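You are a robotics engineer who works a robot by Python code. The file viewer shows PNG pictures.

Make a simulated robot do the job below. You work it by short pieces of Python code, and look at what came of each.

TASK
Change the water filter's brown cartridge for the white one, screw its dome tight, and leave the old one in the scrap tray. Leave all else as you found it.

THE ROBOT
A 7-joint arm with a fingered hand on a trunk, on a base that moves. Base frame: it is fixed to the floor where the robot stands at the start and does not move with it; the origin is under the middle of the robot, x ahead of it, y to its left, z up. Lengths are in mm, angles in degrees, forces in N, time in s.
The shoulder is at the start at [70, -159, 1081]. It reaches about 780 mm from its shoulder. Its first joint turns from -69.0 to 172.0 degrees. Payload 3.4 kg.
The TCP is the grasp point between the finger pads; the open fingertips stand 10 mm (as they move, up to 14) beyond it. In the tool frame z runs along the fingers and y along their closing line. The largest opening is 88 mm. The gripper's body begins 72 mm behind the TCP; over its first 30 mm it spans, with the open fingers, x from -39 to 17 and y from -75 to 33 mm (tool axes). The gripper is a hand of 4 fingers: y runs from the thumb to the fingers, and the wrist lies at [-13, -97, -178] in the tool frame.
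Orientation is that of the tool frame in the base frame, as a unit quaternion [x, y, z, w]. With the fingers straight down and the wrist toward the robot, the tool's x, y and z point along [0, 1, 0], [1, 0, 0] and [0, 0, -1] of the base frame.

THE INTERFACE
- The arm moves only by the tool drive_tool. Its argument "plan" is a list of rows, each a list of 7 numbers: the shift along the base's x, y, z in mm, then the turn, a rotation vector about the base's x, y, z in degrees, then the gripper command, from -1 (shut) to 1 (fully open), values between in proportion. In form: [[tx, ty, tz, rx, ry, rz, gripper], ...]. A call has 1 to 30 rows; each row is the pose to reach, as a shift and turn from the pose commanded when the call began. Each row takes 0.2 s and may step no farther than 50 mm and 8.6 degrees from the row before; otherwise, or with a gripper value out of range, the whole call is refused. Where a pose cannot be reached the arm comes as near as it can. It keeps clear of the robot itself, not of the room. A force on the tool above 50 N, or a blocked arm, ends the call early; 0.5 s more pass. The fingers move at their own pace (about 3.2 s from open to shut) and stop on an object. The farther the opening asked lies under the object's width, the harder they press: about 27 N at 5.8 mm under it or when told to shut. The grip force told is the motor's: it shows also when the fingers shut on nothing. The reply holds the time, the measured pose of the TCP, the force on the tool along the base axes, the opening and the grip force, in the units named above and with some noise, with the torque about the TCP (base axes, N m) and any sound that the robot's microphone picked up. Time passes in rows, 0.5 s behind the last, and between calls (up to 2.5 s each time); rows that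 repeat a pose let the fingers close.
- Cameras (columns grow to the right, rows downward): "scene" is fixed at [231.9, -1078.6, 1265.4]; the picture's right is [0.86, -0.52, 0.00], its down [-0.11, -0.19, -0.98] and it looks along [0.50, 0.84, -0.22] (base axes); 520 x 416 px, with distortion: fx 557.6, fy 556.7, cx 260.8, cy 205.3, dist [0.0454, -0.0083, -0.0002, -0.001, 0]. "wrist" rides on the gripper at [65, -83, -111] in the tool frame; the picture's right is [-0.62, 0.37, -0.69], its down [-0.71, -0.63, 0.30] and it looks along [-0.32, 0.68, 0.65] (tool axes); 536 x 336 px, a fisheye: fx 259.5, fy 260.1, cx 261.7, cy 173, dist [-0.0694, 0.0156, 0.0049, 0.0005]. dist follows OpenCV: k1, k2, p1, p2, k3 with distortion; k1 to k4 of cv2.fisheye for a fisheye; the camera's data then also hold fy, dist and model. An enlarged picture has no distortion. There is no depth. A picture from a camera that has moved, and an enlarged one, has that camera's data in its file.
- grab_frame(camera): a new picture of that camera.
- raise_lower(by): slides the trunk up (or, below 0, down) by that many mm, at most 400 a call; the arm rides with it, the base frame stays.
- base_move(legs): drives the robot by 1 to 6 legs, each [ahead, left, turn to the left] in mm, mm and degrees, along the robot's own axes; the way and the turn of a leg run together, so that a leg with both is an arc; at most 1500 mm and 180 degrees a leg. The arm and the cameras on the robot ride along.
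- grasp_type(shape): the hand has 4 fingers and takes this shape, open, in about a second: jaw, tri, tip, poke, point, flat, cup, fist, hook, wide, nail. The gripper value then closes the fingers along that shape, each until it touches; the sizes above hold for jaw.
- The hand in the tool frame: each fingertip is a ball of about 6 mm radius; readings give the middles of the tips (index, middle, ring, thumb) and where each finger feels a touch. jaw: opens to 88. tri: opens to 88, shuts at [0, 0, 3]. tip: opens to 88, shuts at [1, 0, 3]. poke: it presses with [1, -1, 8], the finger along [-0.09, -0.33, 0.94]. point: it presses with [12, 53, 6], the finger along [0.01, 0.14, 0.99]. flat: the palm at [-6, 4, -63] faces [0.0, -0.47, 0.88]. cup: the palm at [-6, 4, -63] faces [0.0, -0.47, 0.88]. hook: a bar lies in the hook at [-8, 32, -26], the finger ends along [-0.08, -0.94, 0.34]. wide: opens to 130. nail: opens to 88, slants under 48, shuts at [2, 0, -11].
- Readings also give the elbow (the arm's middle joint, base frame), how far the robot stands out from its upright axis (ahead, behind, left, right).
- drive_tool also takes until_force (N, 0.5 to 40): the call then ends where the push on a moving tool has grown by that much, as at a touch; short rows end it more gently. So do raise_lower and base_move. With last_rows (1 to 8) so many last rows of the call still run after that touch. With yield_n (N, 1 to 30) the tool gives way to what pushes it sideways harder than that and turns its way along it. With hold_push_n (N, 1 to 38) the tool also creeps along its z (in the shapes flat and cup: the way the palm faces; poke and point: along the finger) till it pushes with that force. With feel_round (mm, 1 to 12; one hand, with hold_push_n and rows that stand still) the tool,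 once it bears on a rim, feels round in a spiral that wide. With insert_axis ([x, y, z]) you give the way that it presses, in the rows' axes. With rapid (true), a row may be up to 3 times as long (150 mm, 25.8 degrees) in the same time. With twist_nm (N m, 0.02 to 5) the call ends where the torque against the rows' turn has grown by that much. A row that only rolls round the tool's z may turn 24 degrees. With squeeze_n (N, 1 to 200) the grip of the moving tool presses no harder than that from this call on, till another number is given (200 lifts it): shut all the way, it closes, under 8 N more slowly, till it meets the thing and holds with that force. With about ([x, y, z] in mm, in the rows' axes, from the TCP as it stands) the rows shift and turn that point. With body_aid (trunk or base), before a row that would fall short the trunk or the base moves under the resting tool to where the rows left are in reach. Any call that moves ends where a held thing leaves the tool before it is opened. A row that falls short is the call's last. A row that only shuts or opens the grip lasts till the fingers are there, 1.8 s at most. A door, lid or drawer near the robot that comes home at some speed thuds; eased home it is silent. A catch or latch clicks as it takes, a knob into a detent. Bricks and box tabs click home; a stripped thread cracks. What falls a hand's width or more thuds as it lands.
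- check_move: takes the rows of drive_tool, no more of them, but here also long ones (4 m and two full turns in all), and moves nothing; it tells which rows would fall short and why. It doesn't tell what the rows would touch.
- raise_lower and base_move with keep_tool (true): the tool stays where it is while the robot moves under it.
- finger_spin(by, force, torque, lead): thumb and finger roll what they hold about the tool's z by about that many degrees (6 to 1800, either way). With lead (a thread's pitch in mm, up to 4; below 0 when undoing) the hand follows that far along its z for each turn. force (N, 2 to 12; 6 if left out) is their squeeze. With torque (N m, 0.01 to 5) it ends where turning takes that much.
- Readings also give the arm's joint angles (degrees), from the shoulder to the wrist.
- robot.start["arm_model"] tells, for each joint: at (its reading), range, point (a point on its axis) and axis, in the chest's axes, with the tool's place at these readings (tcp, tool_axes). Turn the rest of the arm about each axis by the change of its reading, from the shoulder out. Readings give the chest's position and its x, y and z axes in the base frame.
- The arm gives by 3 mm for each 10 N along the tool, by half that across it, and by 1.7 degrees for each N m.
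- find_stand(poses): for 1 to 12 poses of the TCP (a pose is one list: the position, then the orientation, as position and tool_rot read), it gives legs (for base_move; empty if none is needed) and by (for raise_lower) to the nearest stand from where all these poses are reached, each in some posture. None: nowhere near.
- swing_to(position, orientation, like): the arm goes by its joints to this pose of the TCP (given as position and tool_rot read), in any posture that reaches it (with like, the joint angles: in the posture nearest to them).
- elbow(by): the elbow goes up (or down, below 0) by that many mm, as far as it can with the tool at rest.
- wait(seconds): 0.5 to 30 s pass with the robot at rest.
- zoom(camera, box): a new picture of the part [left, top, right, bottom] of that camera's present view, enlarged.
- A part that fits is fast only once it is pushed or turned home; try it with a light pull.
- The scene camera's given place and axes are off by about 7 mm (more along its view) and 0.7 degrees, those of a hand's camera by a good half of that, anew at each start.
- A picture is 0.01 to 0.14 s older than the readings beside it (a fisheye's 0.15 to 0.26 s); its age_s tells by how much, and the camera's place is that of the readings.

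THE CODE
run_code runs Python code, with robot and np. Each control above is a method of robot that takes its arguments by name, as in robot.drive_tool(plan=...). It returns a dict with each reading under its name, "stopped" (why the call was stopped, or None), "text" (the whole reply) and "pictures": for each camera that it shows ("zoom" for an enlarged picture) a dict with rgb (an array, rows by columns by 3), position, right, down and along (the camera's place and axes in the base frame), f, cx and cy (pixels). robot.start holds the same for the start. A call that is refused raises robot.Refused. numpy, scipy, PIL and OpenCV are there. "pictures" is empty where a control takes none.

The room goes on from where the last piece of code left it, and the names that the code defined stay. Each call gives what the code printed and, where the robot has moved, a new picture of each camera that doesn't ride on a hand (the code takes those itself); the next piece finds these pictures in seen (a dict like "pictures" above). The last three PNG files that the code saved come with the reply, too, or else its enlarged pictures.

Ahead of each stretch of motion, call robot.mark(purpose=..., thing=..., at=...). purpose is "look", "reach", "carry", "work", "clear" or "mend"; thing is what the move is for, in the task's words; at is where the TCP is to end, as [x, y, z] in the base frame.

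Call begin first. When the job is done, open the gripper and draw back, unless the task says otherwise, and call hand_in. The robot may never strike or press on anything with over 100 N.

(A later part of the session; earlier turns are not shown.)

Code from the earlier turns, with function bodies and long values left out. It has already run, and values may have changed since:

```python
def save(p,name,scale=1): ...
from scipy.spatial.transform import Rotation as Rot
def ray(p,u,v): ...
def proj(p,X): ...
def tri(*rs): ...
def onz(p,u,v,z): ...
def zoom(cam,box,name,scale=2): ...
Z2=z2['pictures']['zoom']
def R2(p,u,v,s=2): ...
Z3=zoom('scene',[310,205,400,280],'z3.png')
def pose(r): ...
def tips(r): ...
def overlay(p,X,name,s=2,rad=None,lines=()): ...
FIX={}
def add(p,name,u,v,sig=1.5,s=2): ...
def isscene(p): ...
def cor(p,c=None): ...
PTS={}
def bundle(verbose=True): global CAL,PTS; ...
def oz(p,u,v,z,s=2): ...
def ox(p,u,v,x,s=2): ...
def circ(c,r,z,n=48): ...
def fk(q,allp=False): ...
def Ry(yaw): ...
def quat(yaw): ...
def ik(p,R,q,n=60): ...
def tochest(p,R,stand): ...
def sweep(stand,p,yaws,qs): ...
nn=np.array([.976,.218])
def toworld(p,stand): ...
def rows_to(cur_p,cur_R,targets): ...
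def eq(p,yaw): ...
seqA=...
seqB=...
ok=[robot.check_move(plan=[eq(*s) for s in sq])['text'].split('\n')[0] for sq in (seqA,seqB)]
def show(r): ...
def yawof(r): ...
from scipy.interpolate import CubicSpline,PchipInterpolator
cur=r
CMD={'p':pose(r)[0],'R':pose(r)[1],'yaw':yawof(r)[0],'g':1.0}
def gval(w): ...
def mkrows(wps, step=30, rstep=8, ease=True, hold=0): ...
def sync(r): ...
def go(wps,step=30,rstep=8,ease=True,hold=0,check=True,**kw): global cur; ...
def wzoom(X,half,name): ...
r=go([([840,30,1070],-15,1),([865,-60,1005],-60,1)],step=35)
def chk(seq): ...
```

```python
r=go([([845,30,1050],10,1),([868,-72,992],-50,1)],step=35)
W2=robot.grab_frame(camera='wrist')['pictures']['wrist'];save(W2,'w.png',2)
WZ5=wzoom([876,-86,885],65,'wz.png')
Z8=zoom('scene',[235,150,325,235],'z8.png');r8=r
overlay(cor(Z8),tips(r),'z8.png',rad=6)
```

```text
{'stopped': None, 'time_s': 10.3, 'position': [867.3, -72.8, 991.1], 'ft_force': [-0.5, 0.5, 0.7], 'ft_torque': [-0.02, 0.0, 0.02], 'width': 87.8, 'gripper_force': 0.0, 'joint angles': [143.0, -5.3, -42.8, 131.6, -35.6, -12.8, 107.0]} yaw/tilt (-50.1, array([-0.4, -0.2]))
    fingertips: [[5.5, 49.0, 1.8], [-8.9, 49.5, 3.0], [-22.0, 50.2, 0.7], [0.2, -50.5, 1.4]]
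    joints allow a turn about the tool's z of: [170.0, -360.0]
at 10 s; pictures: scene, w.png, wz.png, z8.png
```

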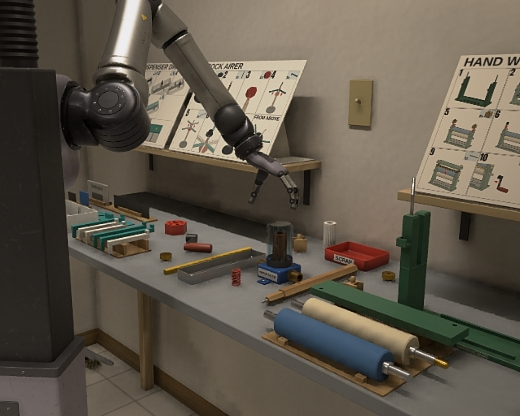

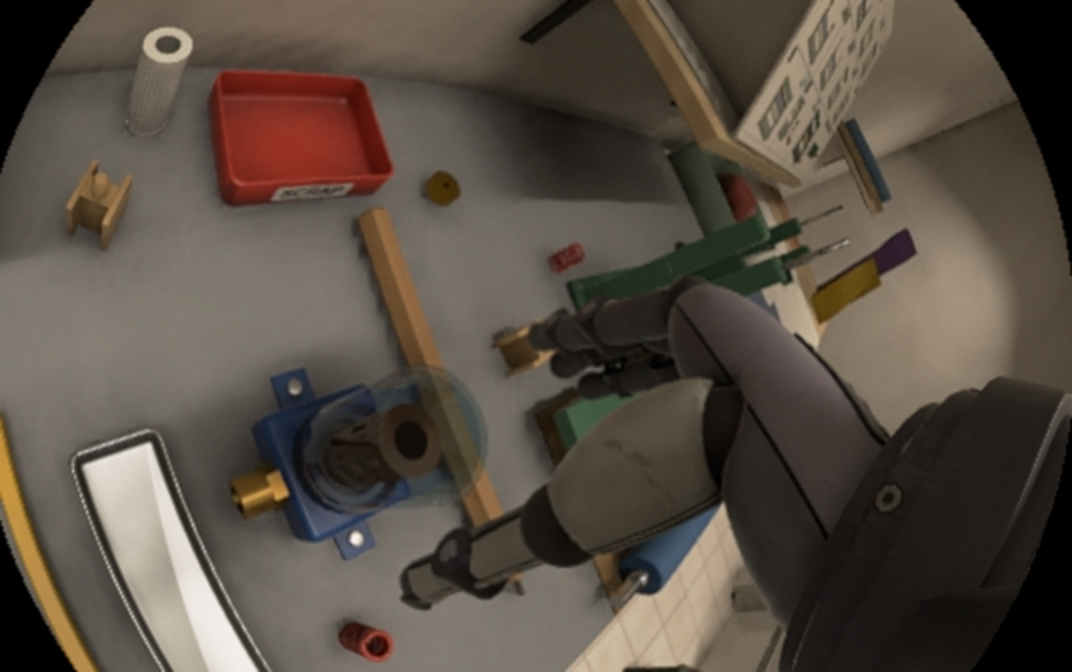

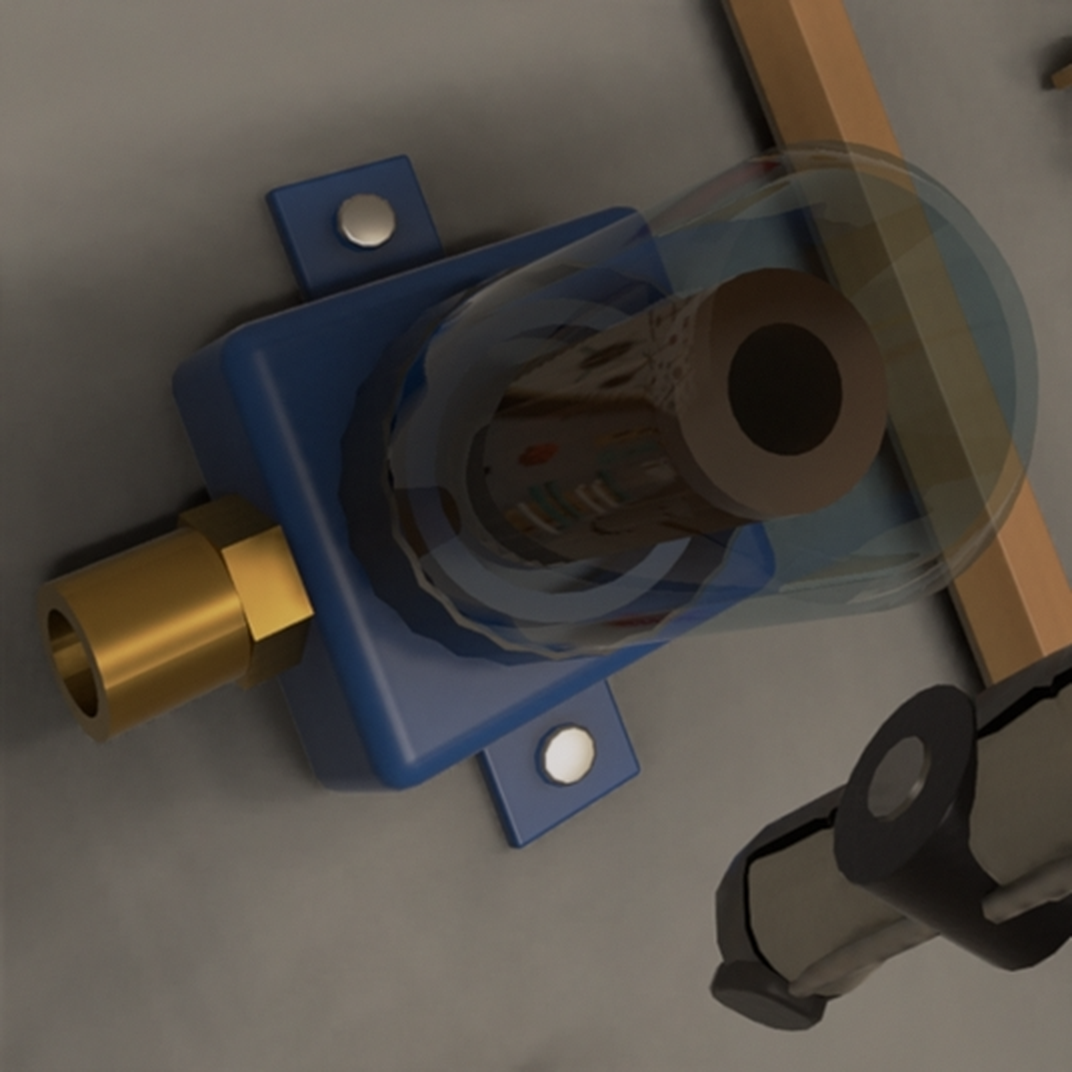

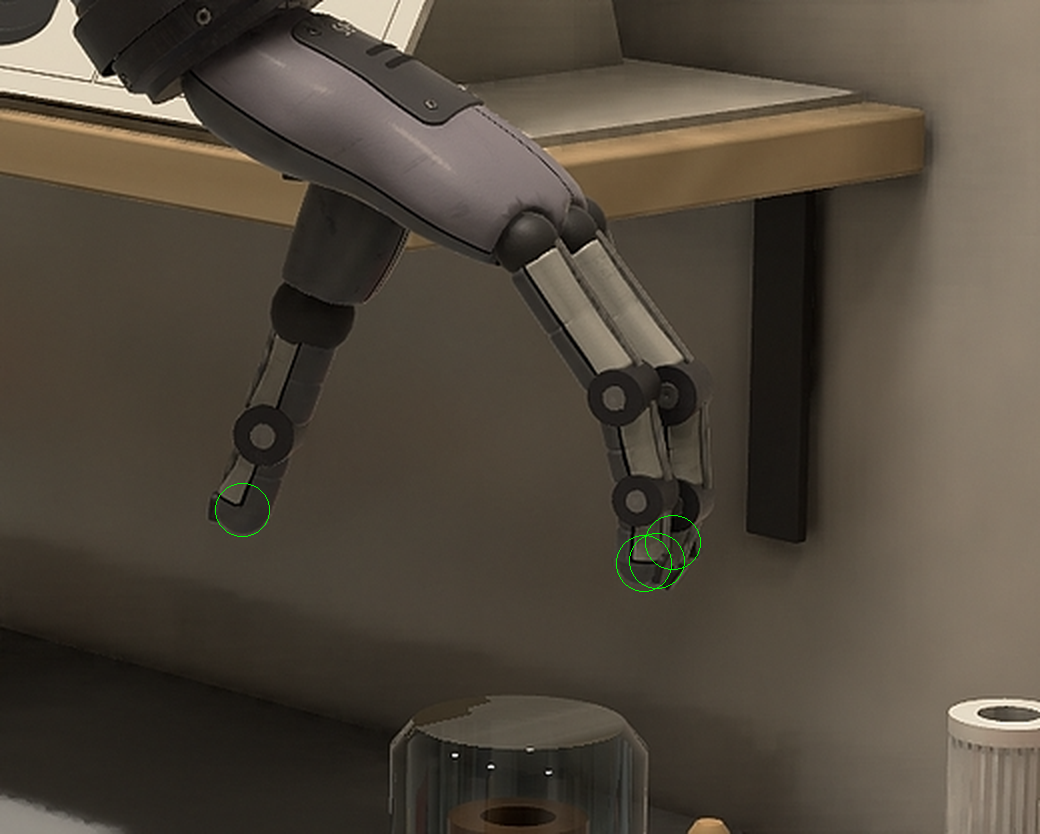

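```python
add(WZ5,'brown top',785,389,3);add(WZ5,'bolt',569,754,3);add(WZ5,'tab front-left',516,846,3);add(WZ5,'tab front-right',640,770,3)
T=tips(r8);FIX['t8']=T[3];FIX['r8']=T[2]
add(Z8,'t8',242,509,2);add(Z8,'r8',644,564,2)
WZ6=zoom('wrist',[20,0,130,130],'wz6.png')
WZ7=zoom('wrist',[95,15,240,125],'wz7.png')
bundle()
```

```text
CAL [-3.05  4.17 -2.24 -0.41  0.12 -0.52  0.99 -2.63 -5.98 -0.04 -0.03 -0.38] rms 0.4380438574787178
bolt [831.84 -95.59 826.85] [0.93 1.16 0.97]
bracket [1227.3  -280.92  911.42] [3.47 2.2  2.19]
brown top [878.64 -85.4  924.22] [0.79 0.96 0.85]
ghole [ 841.17 -287.64  870.77] [1.76 1.51 1.51]
knob [1080.77 -220.29  837.01] [1.71 1.32 1.47]
label BL [836.67 -64.21 827.26] [1.56 1.57 1.27]
label BR [ 848.63 -123.33  828.33] [1.47 1.44 1.26]
label TL [836.54 -64.25 845.02] [1.54 1.53 1.23]
label TR [ 849.36 -122.07  845.3 ] [1.45 1.4  1.21]
peg [1028.46   53.1   868.54] [2.45 2.12 1.54]
rod top [ 950.51 -396.62 1091.96] [2.12 1.46 1.38]
rshelf corner [1028.86 -282.51 1037.93] [2.42 1.65 1.52]
spring top [778.29 -70.4  853.98] [1.39 1.44 1.15]
tab front-left [820.21 -86.05 823.24] [0.94 1.18 0.96]
tab front-right [ 825.03 -109.08  823.52] [0.94 1.16 0.98]
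white top [1109.21   29.87  891.7 ] [2.22 2.07 1.38]
[]
at 10 s; pictures: wz6.png, wz7.png
```

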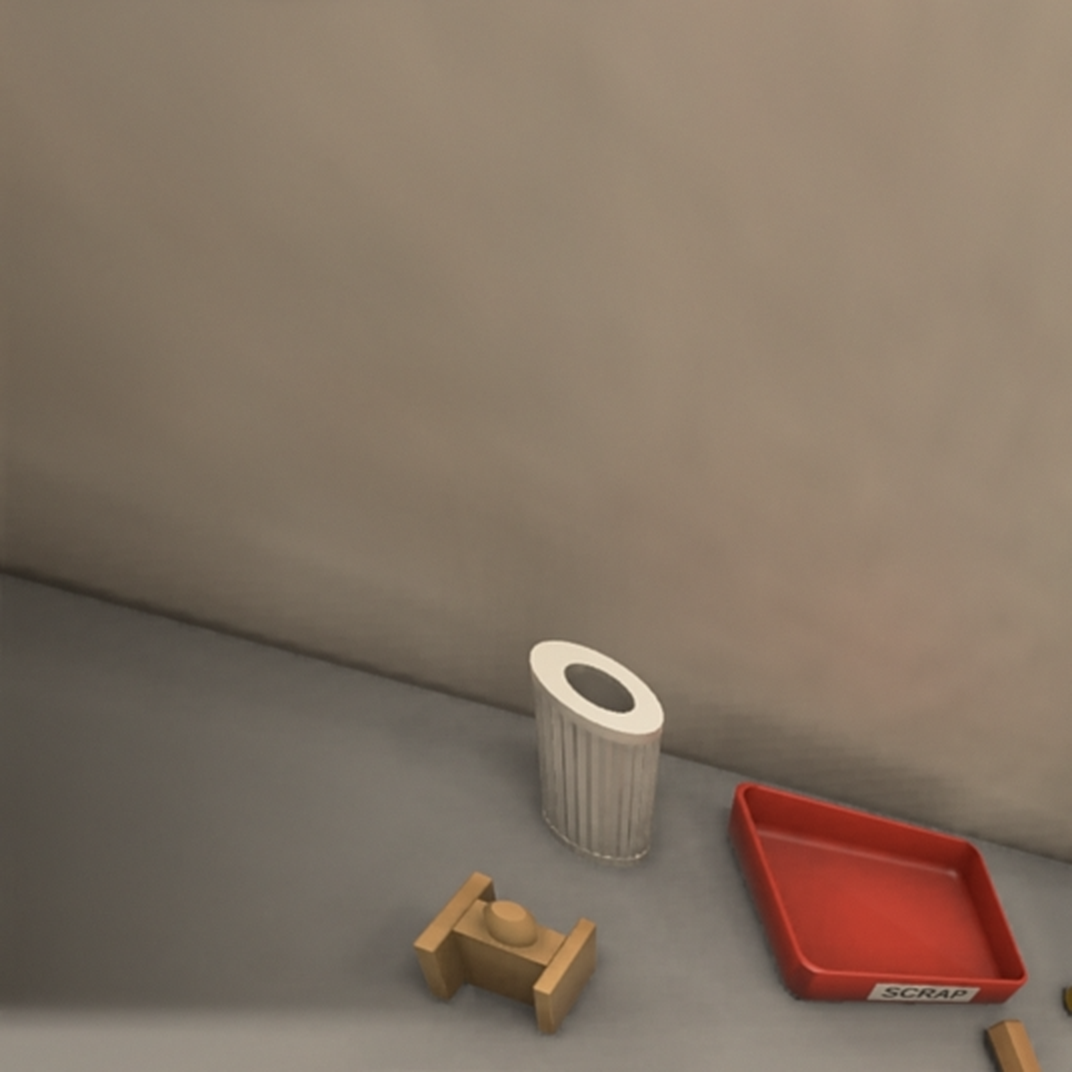

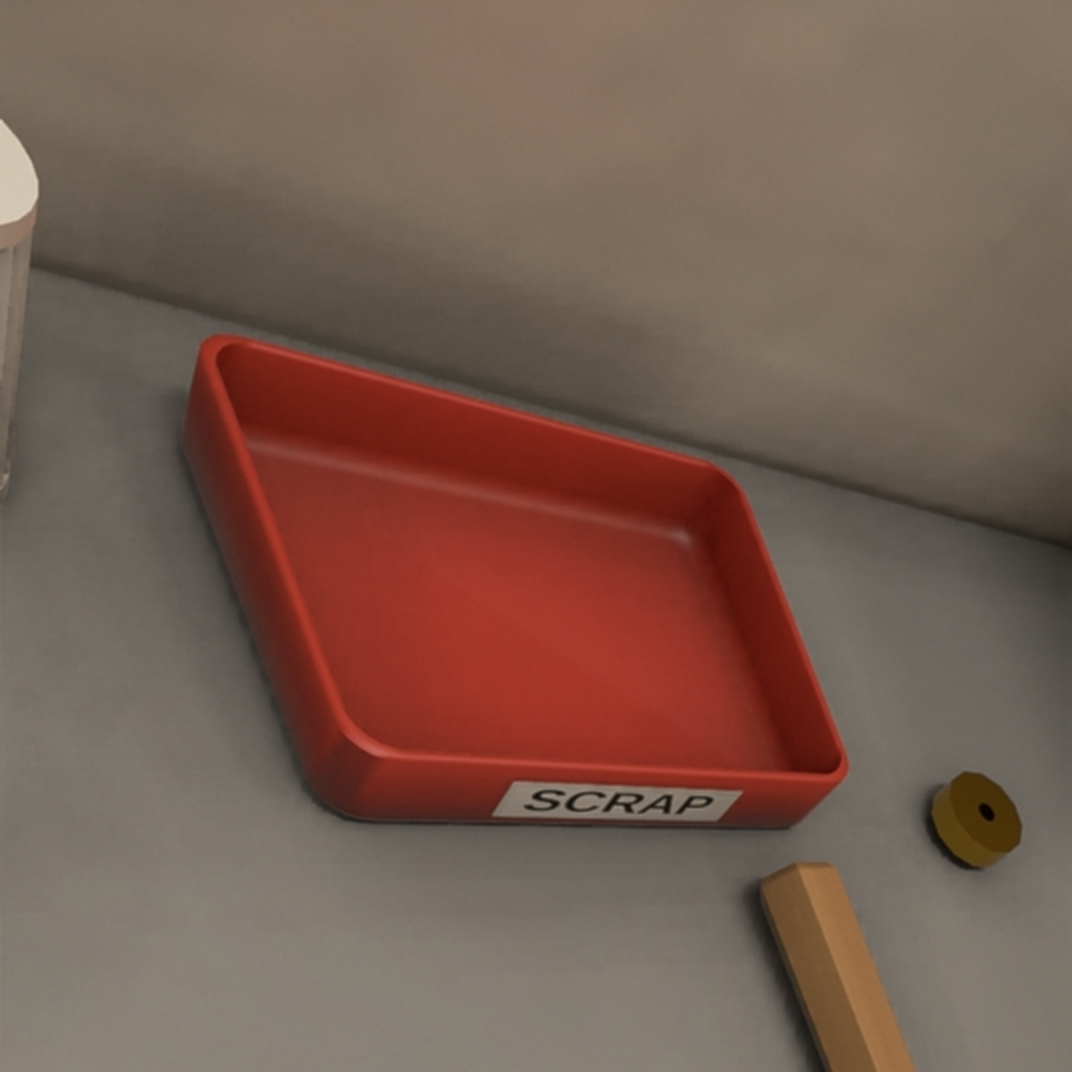

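```python
add(WZ6,'white top',599,688,2);add(WZ6,'peg',512,910,3);add(WZ7,'knob',987,812,2)
add(WZ7,'scrapTL',514,782,2);add(Z3,'scrapTL',288,545,2);add(WZ7,'scrapTR',743,790,2);add(Z3,'scrapTR',509,608,2)
bundle()
F=PTS['brown top'];Wt=PTS['white top'];ZT=820
b2=oz(WZ5,367,220,PTS['bolt'][2]);print('mid bolts',(b2+PTS['bolt'])/2)
print('wall',[oz(WZ6,u,v,ZT)[:2]@nn for u,v in[(0,572),(530,716),(1060,860)]],'white n',Wt[:2]@nn)
print('tray',[oz(WZ7,u,v,ZT+28) for u,v in[(210,337),(725,468),(845,775),(352,745)]])
print('hex',[oz(W2,u,v,ZT+10) for u,v in[(360,220),(405,370)]],'steel',[oz(W2,u,v,ZT+22) for u,v in[(158,430),(72,455)]],'block',[oz(W2,u,v,ZT+20) for u,v in[(105,248),(130,178)]],'tab',oz(WZ5,270,190,823),oz(WZ5,408,155,823))
L=[circ(F,15.7,F[2]),circ(F,8.5,F[2]),circ(F,24,F[2]+22),circ(F,28.7,F[2]+15),circ(F,29.5,F[2]-56),circ(F,29.5,F[2]-72),circ(F,23.5,F[2]-61),circ(F,19,F[2]-61)]
overlay(cor(Z2),[],'z2.png',lines=L);overlay(cor(WZ5),[],'wz.png',lines=L)
```

```text
CAL [-3.8   3.65 -2.96 -0.43  0.16 -0.62  0.52 -2.48 -5.52 -0.03  0.12 -0.42] rms 0.45450213063189365
bolt [831.87 -96.27 827.07] [0.92 1.07 0.95]
bracket [1227.52 -281.51  912.41] [3.3  2.14 2.07]
brown top [878.63 -85.82 924.33] [0.78 0.92 0.84]
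ghole [ 841.3  -288.16  871.23] [1.73 1.47 1.47]
knob [1080.97 -221.    837.73] [1.13 1.05 1.24]
label BL [836.71 -65.04 827.51] [1.51 1.48 1.25]
label BR [ 848.72 -124.08  828.65] [1.43 1.37 1.24]
label TL [836.57 -65.04 845.25] [1.5  1.45 1.21]
label TR [ 849.43 -122.78  845.6 ] [1.41 1.32 1.19]
peg [1027.59   51.12  869.43] [1.72 1.53 1.43]
rod top [ 950.52 -396.76 1092.72] [2.09 1.45 1.26]
rshelf corner [1028.92 -282.78 1038.62] [2.38 1.63 1.43]
scrapTL [1047.79  -68.79  844.76] [1.14 1.12 1.26]
scrapTR [1060.44 -127.2   845.35] [1.13 1.18 1.25]
spring top [778.29 -71.16 854.14] [1.37 1.36 1.14]
tab front-left [820.24 -86.74 823.44] [0.92 1.08 0.94]
tab front-right [ 825.06 -109.76  823.76] [0.92 1.07 0.95]
white top [1109.31   29.01  892.27] [1.48 1.32 1.24]
[]
mid bolts [878.91 -86.25 827.07]
wall [np.float64(1143.331699751412), np.float64(1142.7689185092108), np.float64(1141.1397797887762)] white n 1089.0111997865688
tray [array([1139.6,  -18.8,  848. ]), array([1166.73, -139.1 ,  848.  ]), array([1072.25, -159.39,  848.  ]), array([1046.43,  -36.2 ,  848.  ])]
hex [array([1041.02, -137.95,  830.  ]), array([ 931.63, -155.47,  830.  ])] steel [array([905.53,  13.5 , 842.  ]), array([896.47,  63.78, 842.  ])] block [array([1003.96,   43.04,  840.  ]), array([1049.9 ,   32.33,  840.  ])] tab [933.2  -63.16 823.  ] [937.88 -86.42 823.  ]
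at 10 s; pictures: z2.png, wz.png
```

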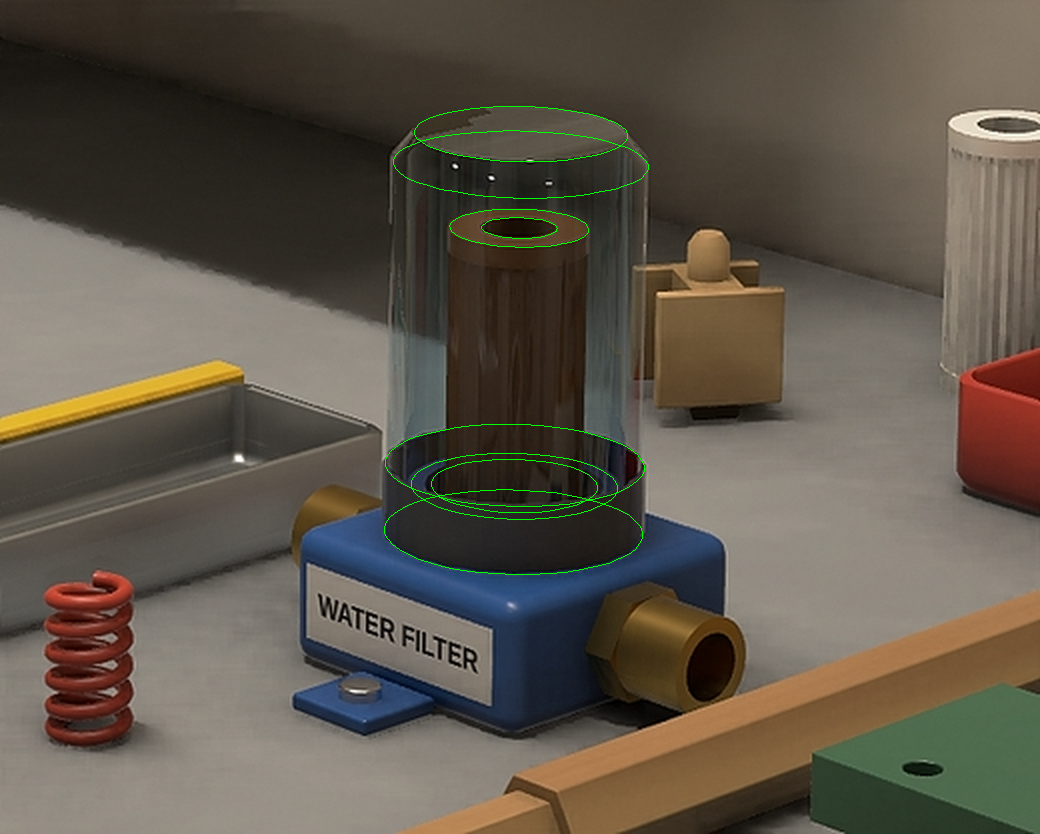

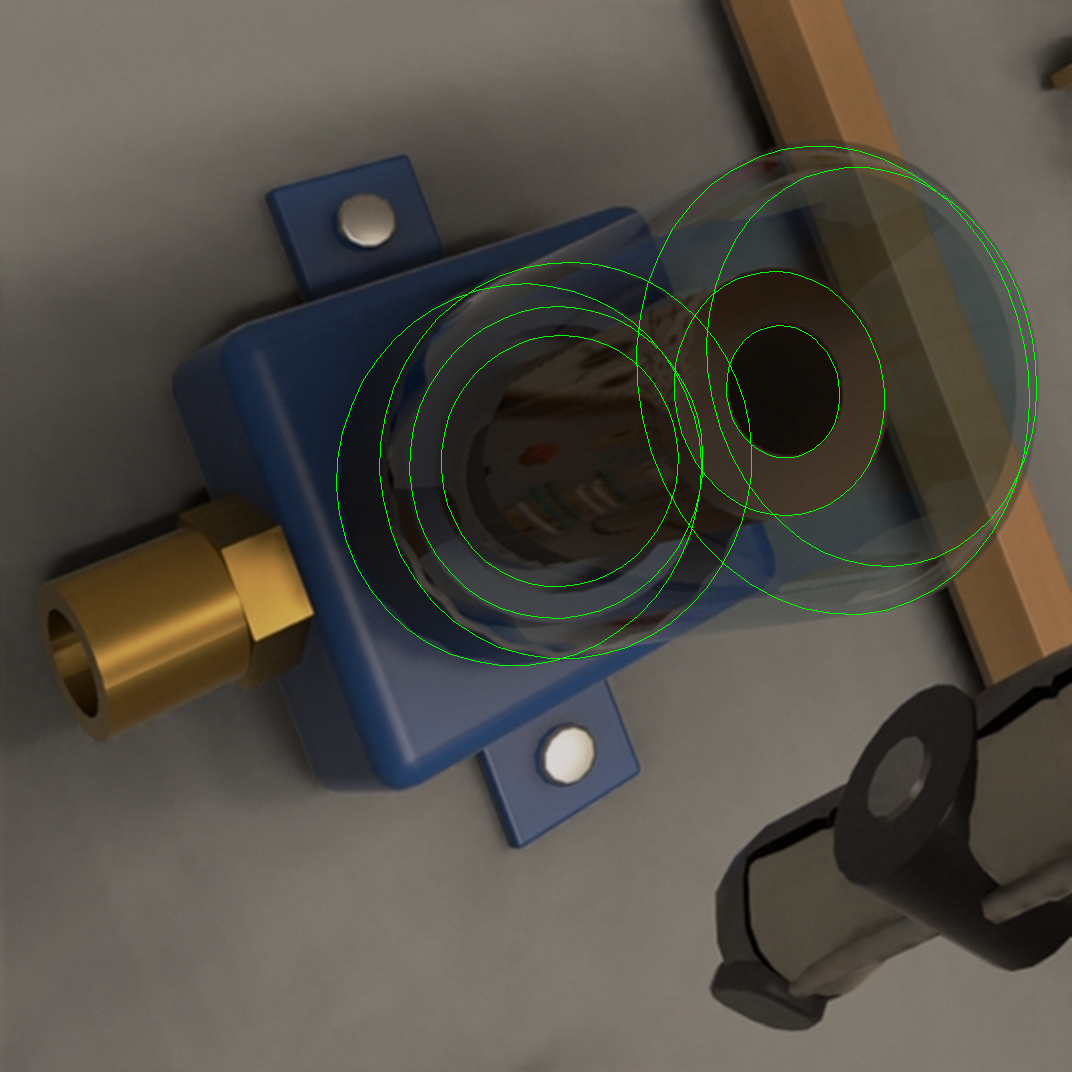

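```python
AXY=np.array([878.8,-86.0])
robot.mark(purpose='reach',thing="water filter's dome",at=[878.8,-86,921])
r=robot.grasp_type(shape='tri');show(r)
ft=np.array(r['fingertips']);print(ft)
print(chk([([878.8,-86,965],-70),([878.8,-86,921],-90),([878.8,-86,921],30),([878.8,-86,921],150),([878.8,-86,921],30),([878.8,-86,921],-90),([878.8,-86,921],30)]))
```

```text
{'stopped': None, 'time_s': 11.2, 'position': [867.1, -72.3, 992.4], 'ft_force': [-0.7, -0.1, -0.1], 'ft_torque': [-0.01, 0.0, -0.02], 'width': 86.4, 'gripper_force': 0.0, 'joint angles': [143.1, -5.5, -42.8, 131.8, -35.6, -12.8, 106.9]} yaw/tilt (-50.1, array([-0.4, -0.2]))
    fingertips: [[7.0, 49.3, 2.0], [-6.6, 50.3, 2.8], [-21.0, -5.8, -40.5], [0.2, -50.5, 1.4]]
[[  7.   49.3   2. ]
 [ -6.6  50.3   2.8]
 [-21.   -5.8 -40.5]
 [  0.2 -50.5   1.4]]
every row is in reach
at 11 s; pictures: scene
```

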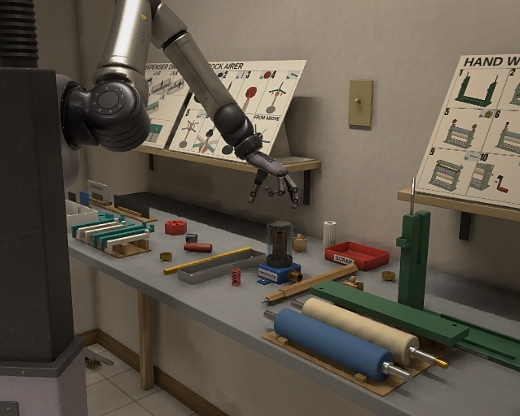

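```python
r9=r
Z9=zoom('scene',[235,150,325,235],'z9.png')
WZ9=zoom('wrist',[230,130,370,260],'wz9.png')
p,R=pose(r)
L=[p+np.array([[-21,y,z] for y in(-30,40)])@R.T for z in(0,-10,-20,-30)]+[p+np.array([[-21,y,z] for z in(0,-40)])@R.T for y in(0,20)]
overlay(cor(Z9),tips(r),'z9.png',rad=6,lines=L)
```

```text
at 11 s; pictures: wz9.png, z9.png
```

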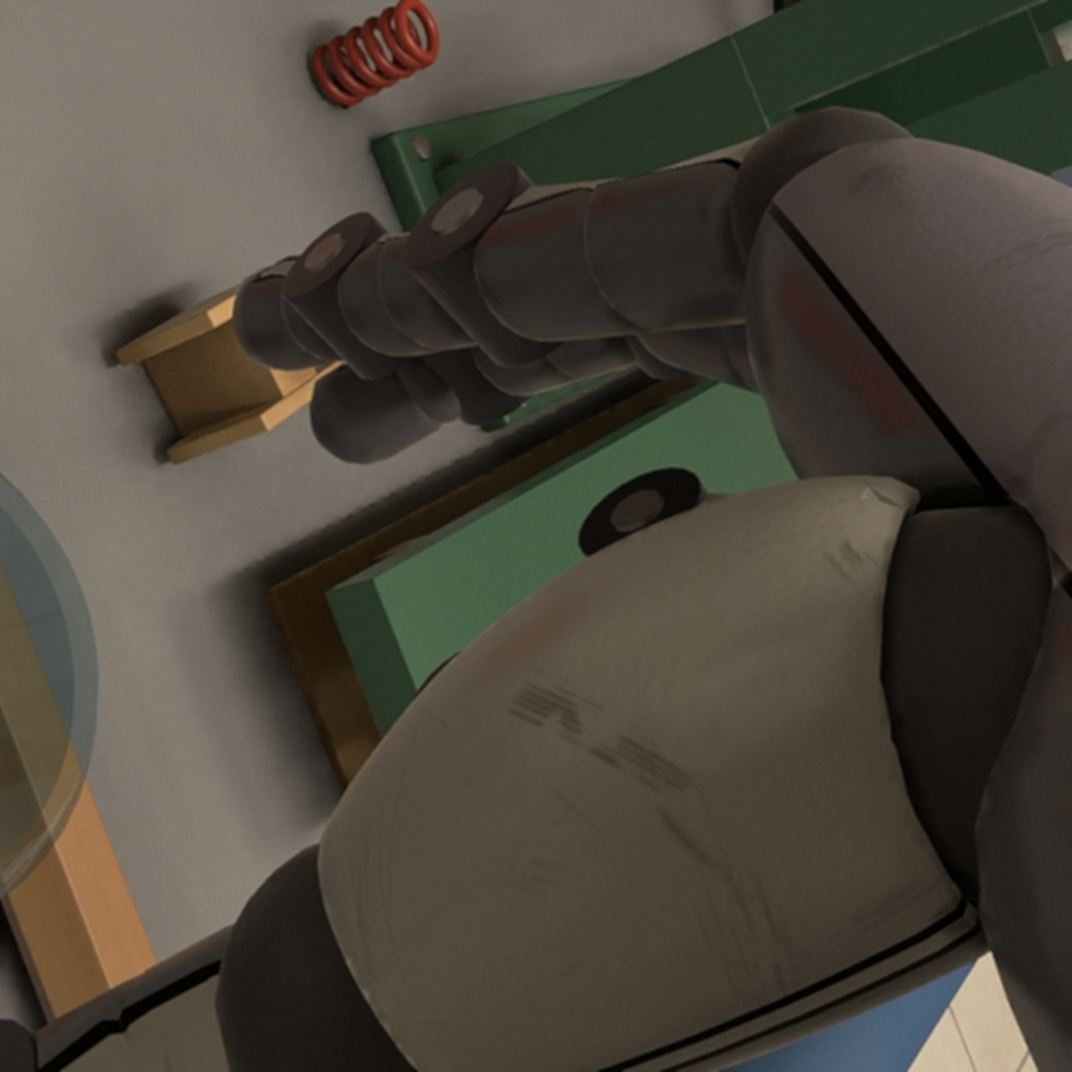

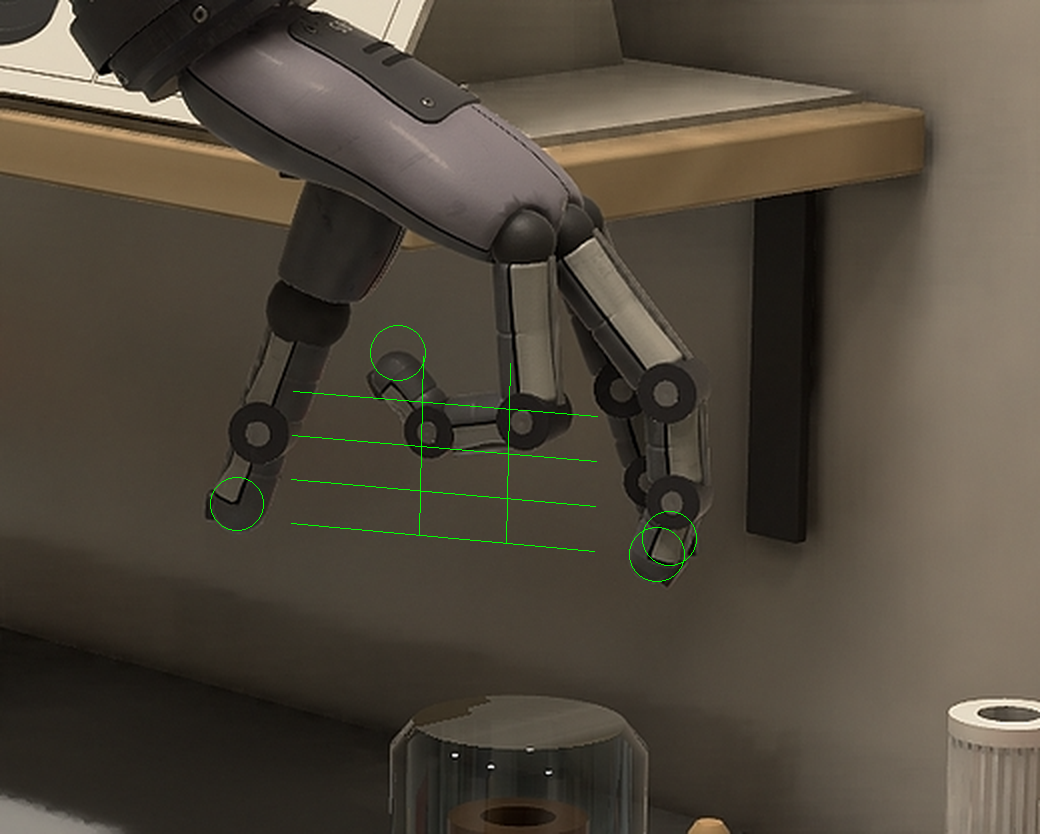

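```python
r=go([([878.8,-86,962],-75,gval(76)),([878.8,-86,932.5],-90,gval(72))],step=20)
def grip(g,n=2,**kw):
    global cur
    r=robot.drive_tool(plan=[[0,0,0,0,0,0,g]]*n,**kw);CMD['g']=g;cur=r;show(r);return r
if not r['stopped'] and np.linalg.norm(r['ft_force'])<3:
    r=grip(-1,4)
Za=zoom('scene',[240,200,320,285],'za.png')
WZa=wzoom([878.8,-86,915],75,'wz.png')
```

```text
{'stopped': None, 'time_s': 13.1, 'position': [877.4, -86.4, 932.7], 'ft_force': [-0.1, -0.4, 0.3], 'ft_torque': [-0.01, -0.02, -0.01], 'width': 72.4, 'gripper_force': 0.0, 'joint angles': [130.2, 7.7, -38.4, 112.5, -17.6, -37.0, 125.1]} yaw/tilt (-90.0, array([-0.3, -0. ]))
    fingertips: [[6.9, 41.9, 3.0], [-7.1, 42.6, 2.3], [-20.0, -6.1, -45.9], [0.1, -42.7, 3.5]]
    joints allow a turn about the tool's z of: [130.0, -360.0]
{'stopped': None, 'time_s': 15.1, 'position': [877.2, -86.2, 932.5], 'ft_force': [-1.1, 0.3, -0.2], 'ft_torque': [0.0, 0.01, -0.05], 'width': 44.0, 'gripper_force': 26.7, 'joint angles': [130.2, 7.7, -38.4, 112.5, -17.6, -37.1, 125.1]} yaw/tilt (-90.1, array([-0.3,  0. ]))
    mean force: [-0.53, -0.19, -0.13]
    fingertips: [[7.8, 29.1, 2.9], [-8.5, 29.3, 2.0], [-22.1, -5.8, -51.9], [0.3, -33.1, 2.4]]
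    touch: [[6.7, 27.2, 2.6], [-5.4, 27.1, 3.4], -, [-0.6, -30.6, 3.9]]
    joints allow a turn about the tool's z of: [130.0, -360.0]
at 15 s; pictures: scene, za.png, wz.png
```

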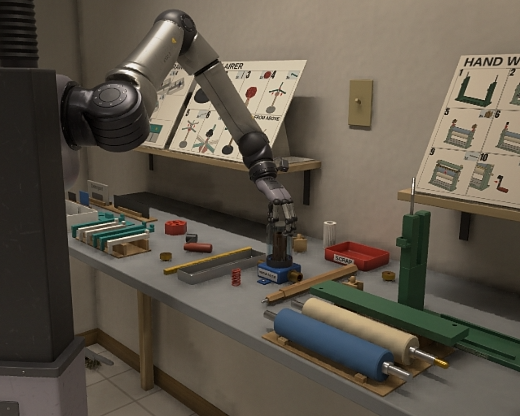

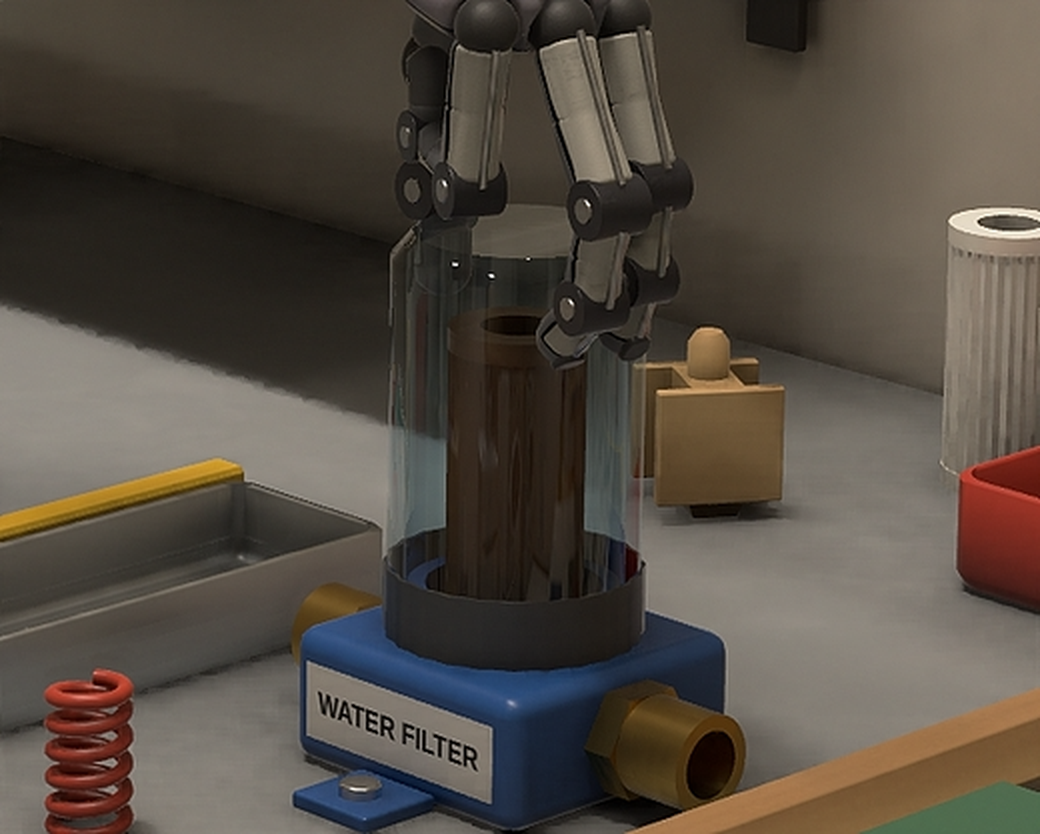

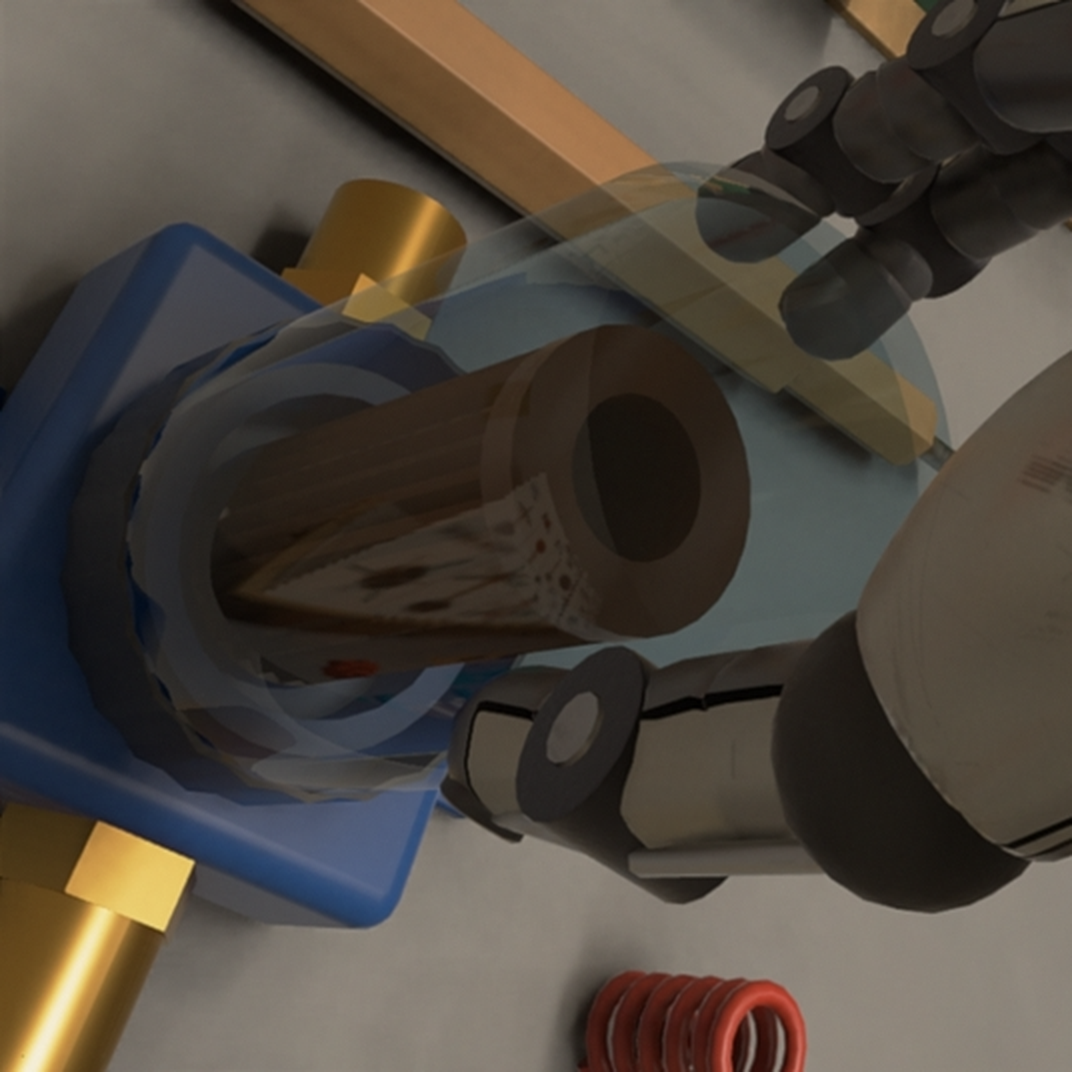

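```python
CMD['p']=np.array([877.6,-86.3,932.5]);AXY=np.array([878.5,-85.5])
robot.mark(purpose='work',thing="water filter's dome",at=[878.5,-85.5,934.5])
r=go([([878.5,-85.5,934.7],150,-1)],rstep=8.3,twist_nm=2.0)
Zb=zoom('scene',[240,200,320,285],'za.png')
WZb=wzoom([878.8,-86,915],75,'wz.png')
```

```text
{'stopped': None, 'time_s': 21.6, 'position': [877.5, -84.4, 934.9], 'ft_force': [-3.7, 2.5, -1.6], 'ft_torque': [-0.05, -0.13, -0.03], 'width': 43.1, 'gripper_force': 27.1, 'joint angles': [102.3, 17.9, -66.8, 87.8, -113.8, 100.3, -14.0]} yaw/tilt (149.8, array([-0.5, -0. ]))
    fingertips: [[7.4, 29.1, 2.5], [-8.2, 29.3, 3.0], [-20.1, -2.6, -54.4], [0.3, -33.1, 2.4]]
    touch: [[5.9, 26.5, 3.3], [-8.5, 25.8, 3.2], -, [0.2, -29.7, 2.8]]
    joints allow a turn about the tool's z of: [360.0, -190.0]
at 22 s; pictures: scene, za.png, wz.png
```

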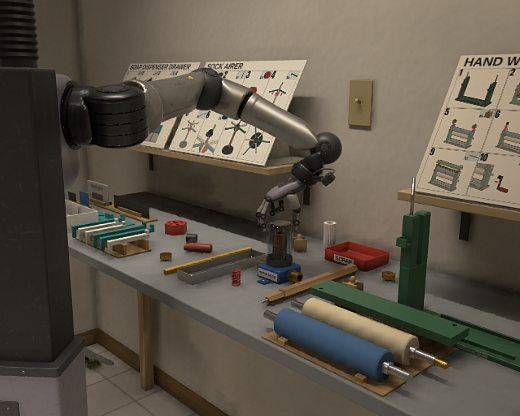

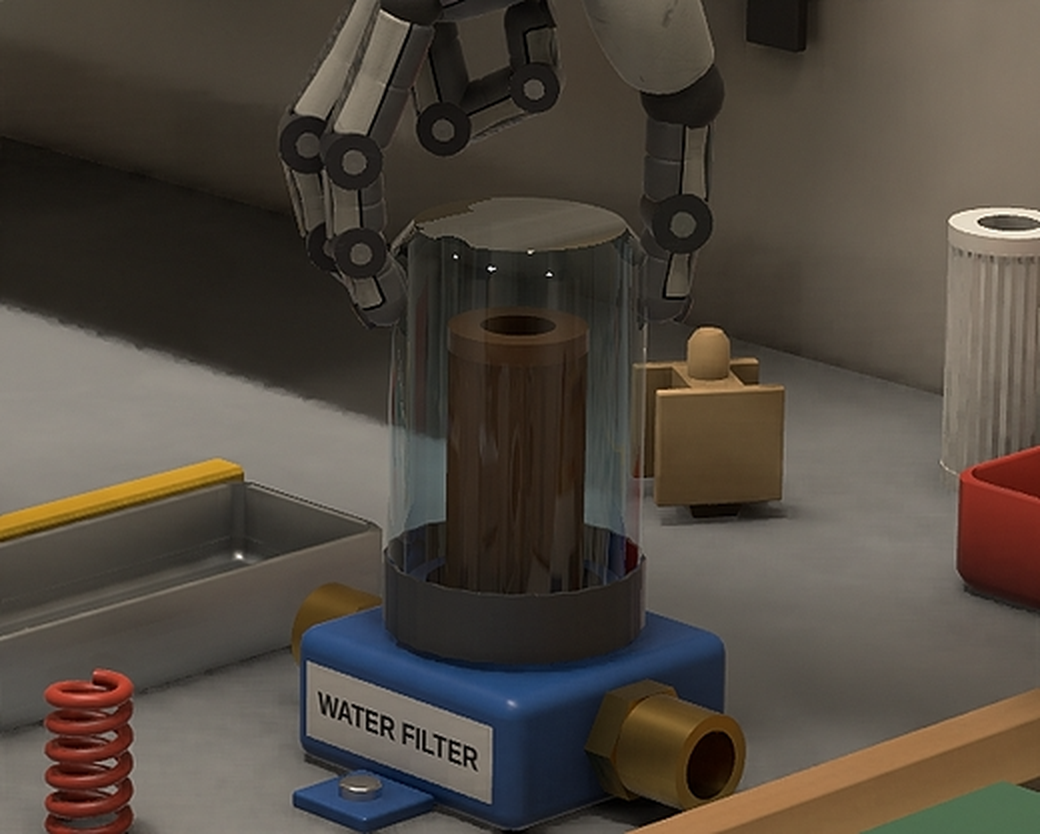

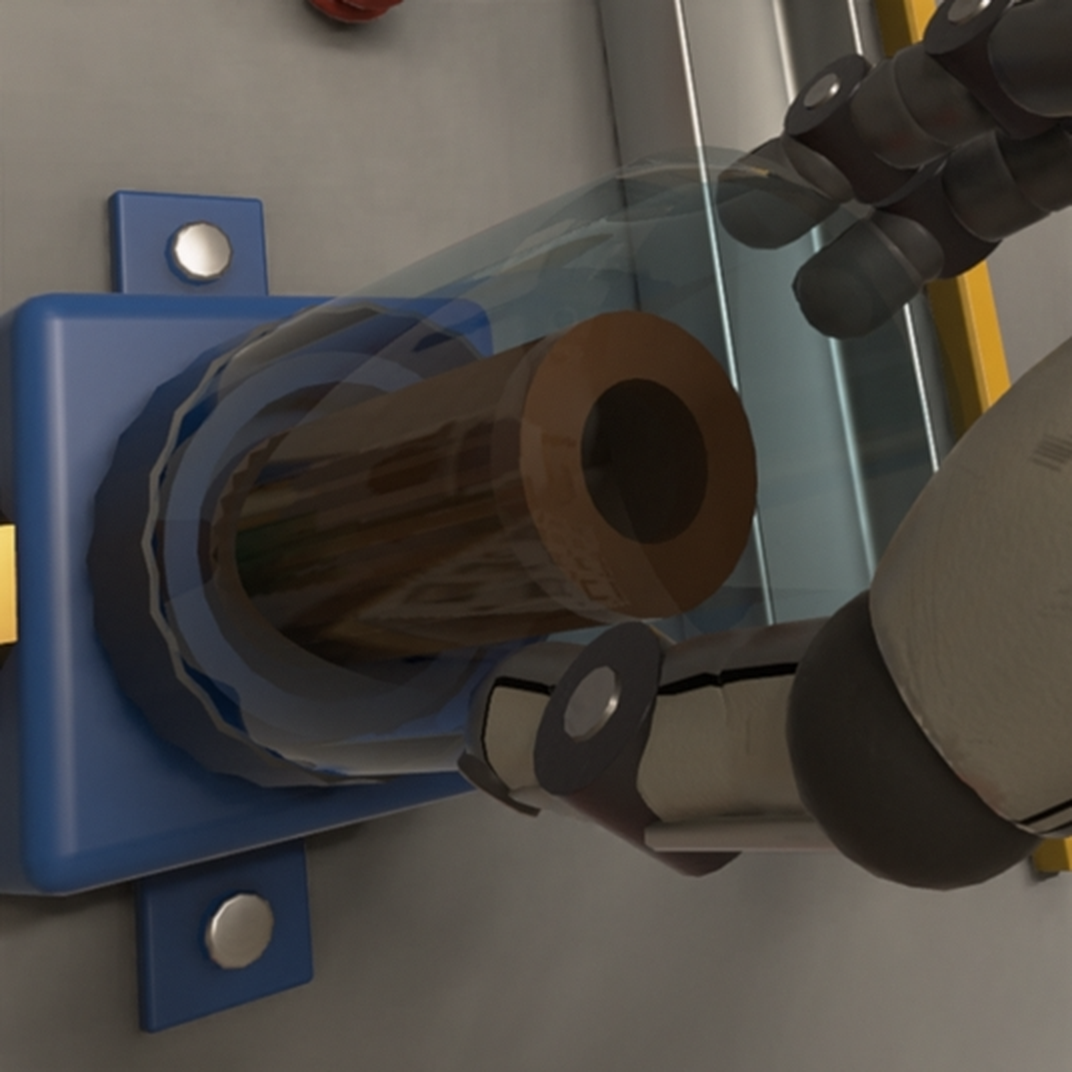

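```python
AXY=np.array([878.4,-85.2])
def at_axis(yaw,z,off=(0,-1.8),axy=None):
    a=AXY if axy is None else np.array(axy)
    return np.r_[a-(Ry(yaw)@np.array([off[0],off[1],0]))[:2],z]
def arc(y1,z1,g,rstep=8.3,pre=(),post=(),off=(0,-1.8),**kw):
    global cur
    y0=CMD['yaw'];p0_=CMD['p'].copy();n=max(1,int(np.ceil(abs(y1-y0)/rstep)))
    wts=np.r_[.5,np.ones(n-1),.5];u=np.cumsum(wts)/wts.sum()
    e0=p0_-at_axis(y0,p0_[2],off)
    rows=[[0,0,0,0,0,0,x] for x in pre]
    for ui in u:
        y=y0+(y1-y0)*ui;p=at_axis(y,p0_[2]+(z1-p0_[2])*ui,off)+e0*max(0,1-3*ui)
        rows.append([float(v) for v in list(p-p0_)+[0,0,y-y0,g]])
    rows+=[rows[-1][:6]+[x] for x in post]
    t=robot.check_move(plan=rows)['text']
    if 'every row' not in t: raise RuntimeError(t)
    r=robot.drive_tool(plan=rows,**kw);cur=r
    CMD.update(p=p,yaw=y1,R=Ry(y1),g=rows[-1][6])
    if r['stopped'] or 'hold_push_n' in kw: sync(r)
    show(r);return r
GO=gval(72)
r=arc(-90,934.0,GO,rstep=18,pre=[GO],post=[-1,-1])
if not r['stopped'] and r['gripper_force']>20:
    r=arc(150,937.5,-1,twist_nm=2.0)
Zc=zoom('scene',[240,200,320,285],'za.png')
```

```text
{'stopped': None, 'time_s': 28.9, 'position': [879.5, -86.9, 933.6], 'ft_force': [-1.2, 2.3, 0.1], 'ft_torque': [0.06, -0.02, -0.05], 'width': 43.0, 'gripper_force': 26.9, 'joint angles': [125.1, 1.8, -43.0, 112.5, -2.2, -35.5, 112.6]} yaw/tilt (-89.9, array([0., 0.]))
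    mean force: [-0.66, 1.63, 0.18]
    fingertips: [[7.4, 29.1, 2.5], [-7.1, 30.0, 2.3], [-21.3, -5.7, -51.7], [0.3, -33.1, 2.4]]
    touch: [[7.7, 25.9, 3.2], [-6.1, 27.0, 2.8], -, [-0.2, -30.3, 2.2]]
    joints allow a turn about the tool's z of: [130.0, -360.0]
{'stopped': None, 'time_s': 35.4, 'position': [879.2, -84.3, 936.1], 'ft_force': [-2.7, -1.0, -4.2], 'ft_torque': [-0.02, -0.05, -0.04], 'width': 41.9, 'gripper_force': 27.2, 'joint angles': [104.5, 18.3, -65.7, 88.3, -115.6, 98.5, -13.6]} yaw/tilt (150.3, array([-0.1,  0.1]))
    fingertips: [[7.4, 30.7, 2.9], [-7.1, 30.0, 2.3], [-20.5, -3.9, -54.7], [0.3, -33.1, 2.4]]
    touch: [[7.1, 26.9, 3.6], [-5.7, 27.6, 3.4], -, [1.0, -29.1, 1.8]]
    joints allow a turn about the tool's z of: [360.0, -190.0]
at 35 s; pictures: scene, za.png
```

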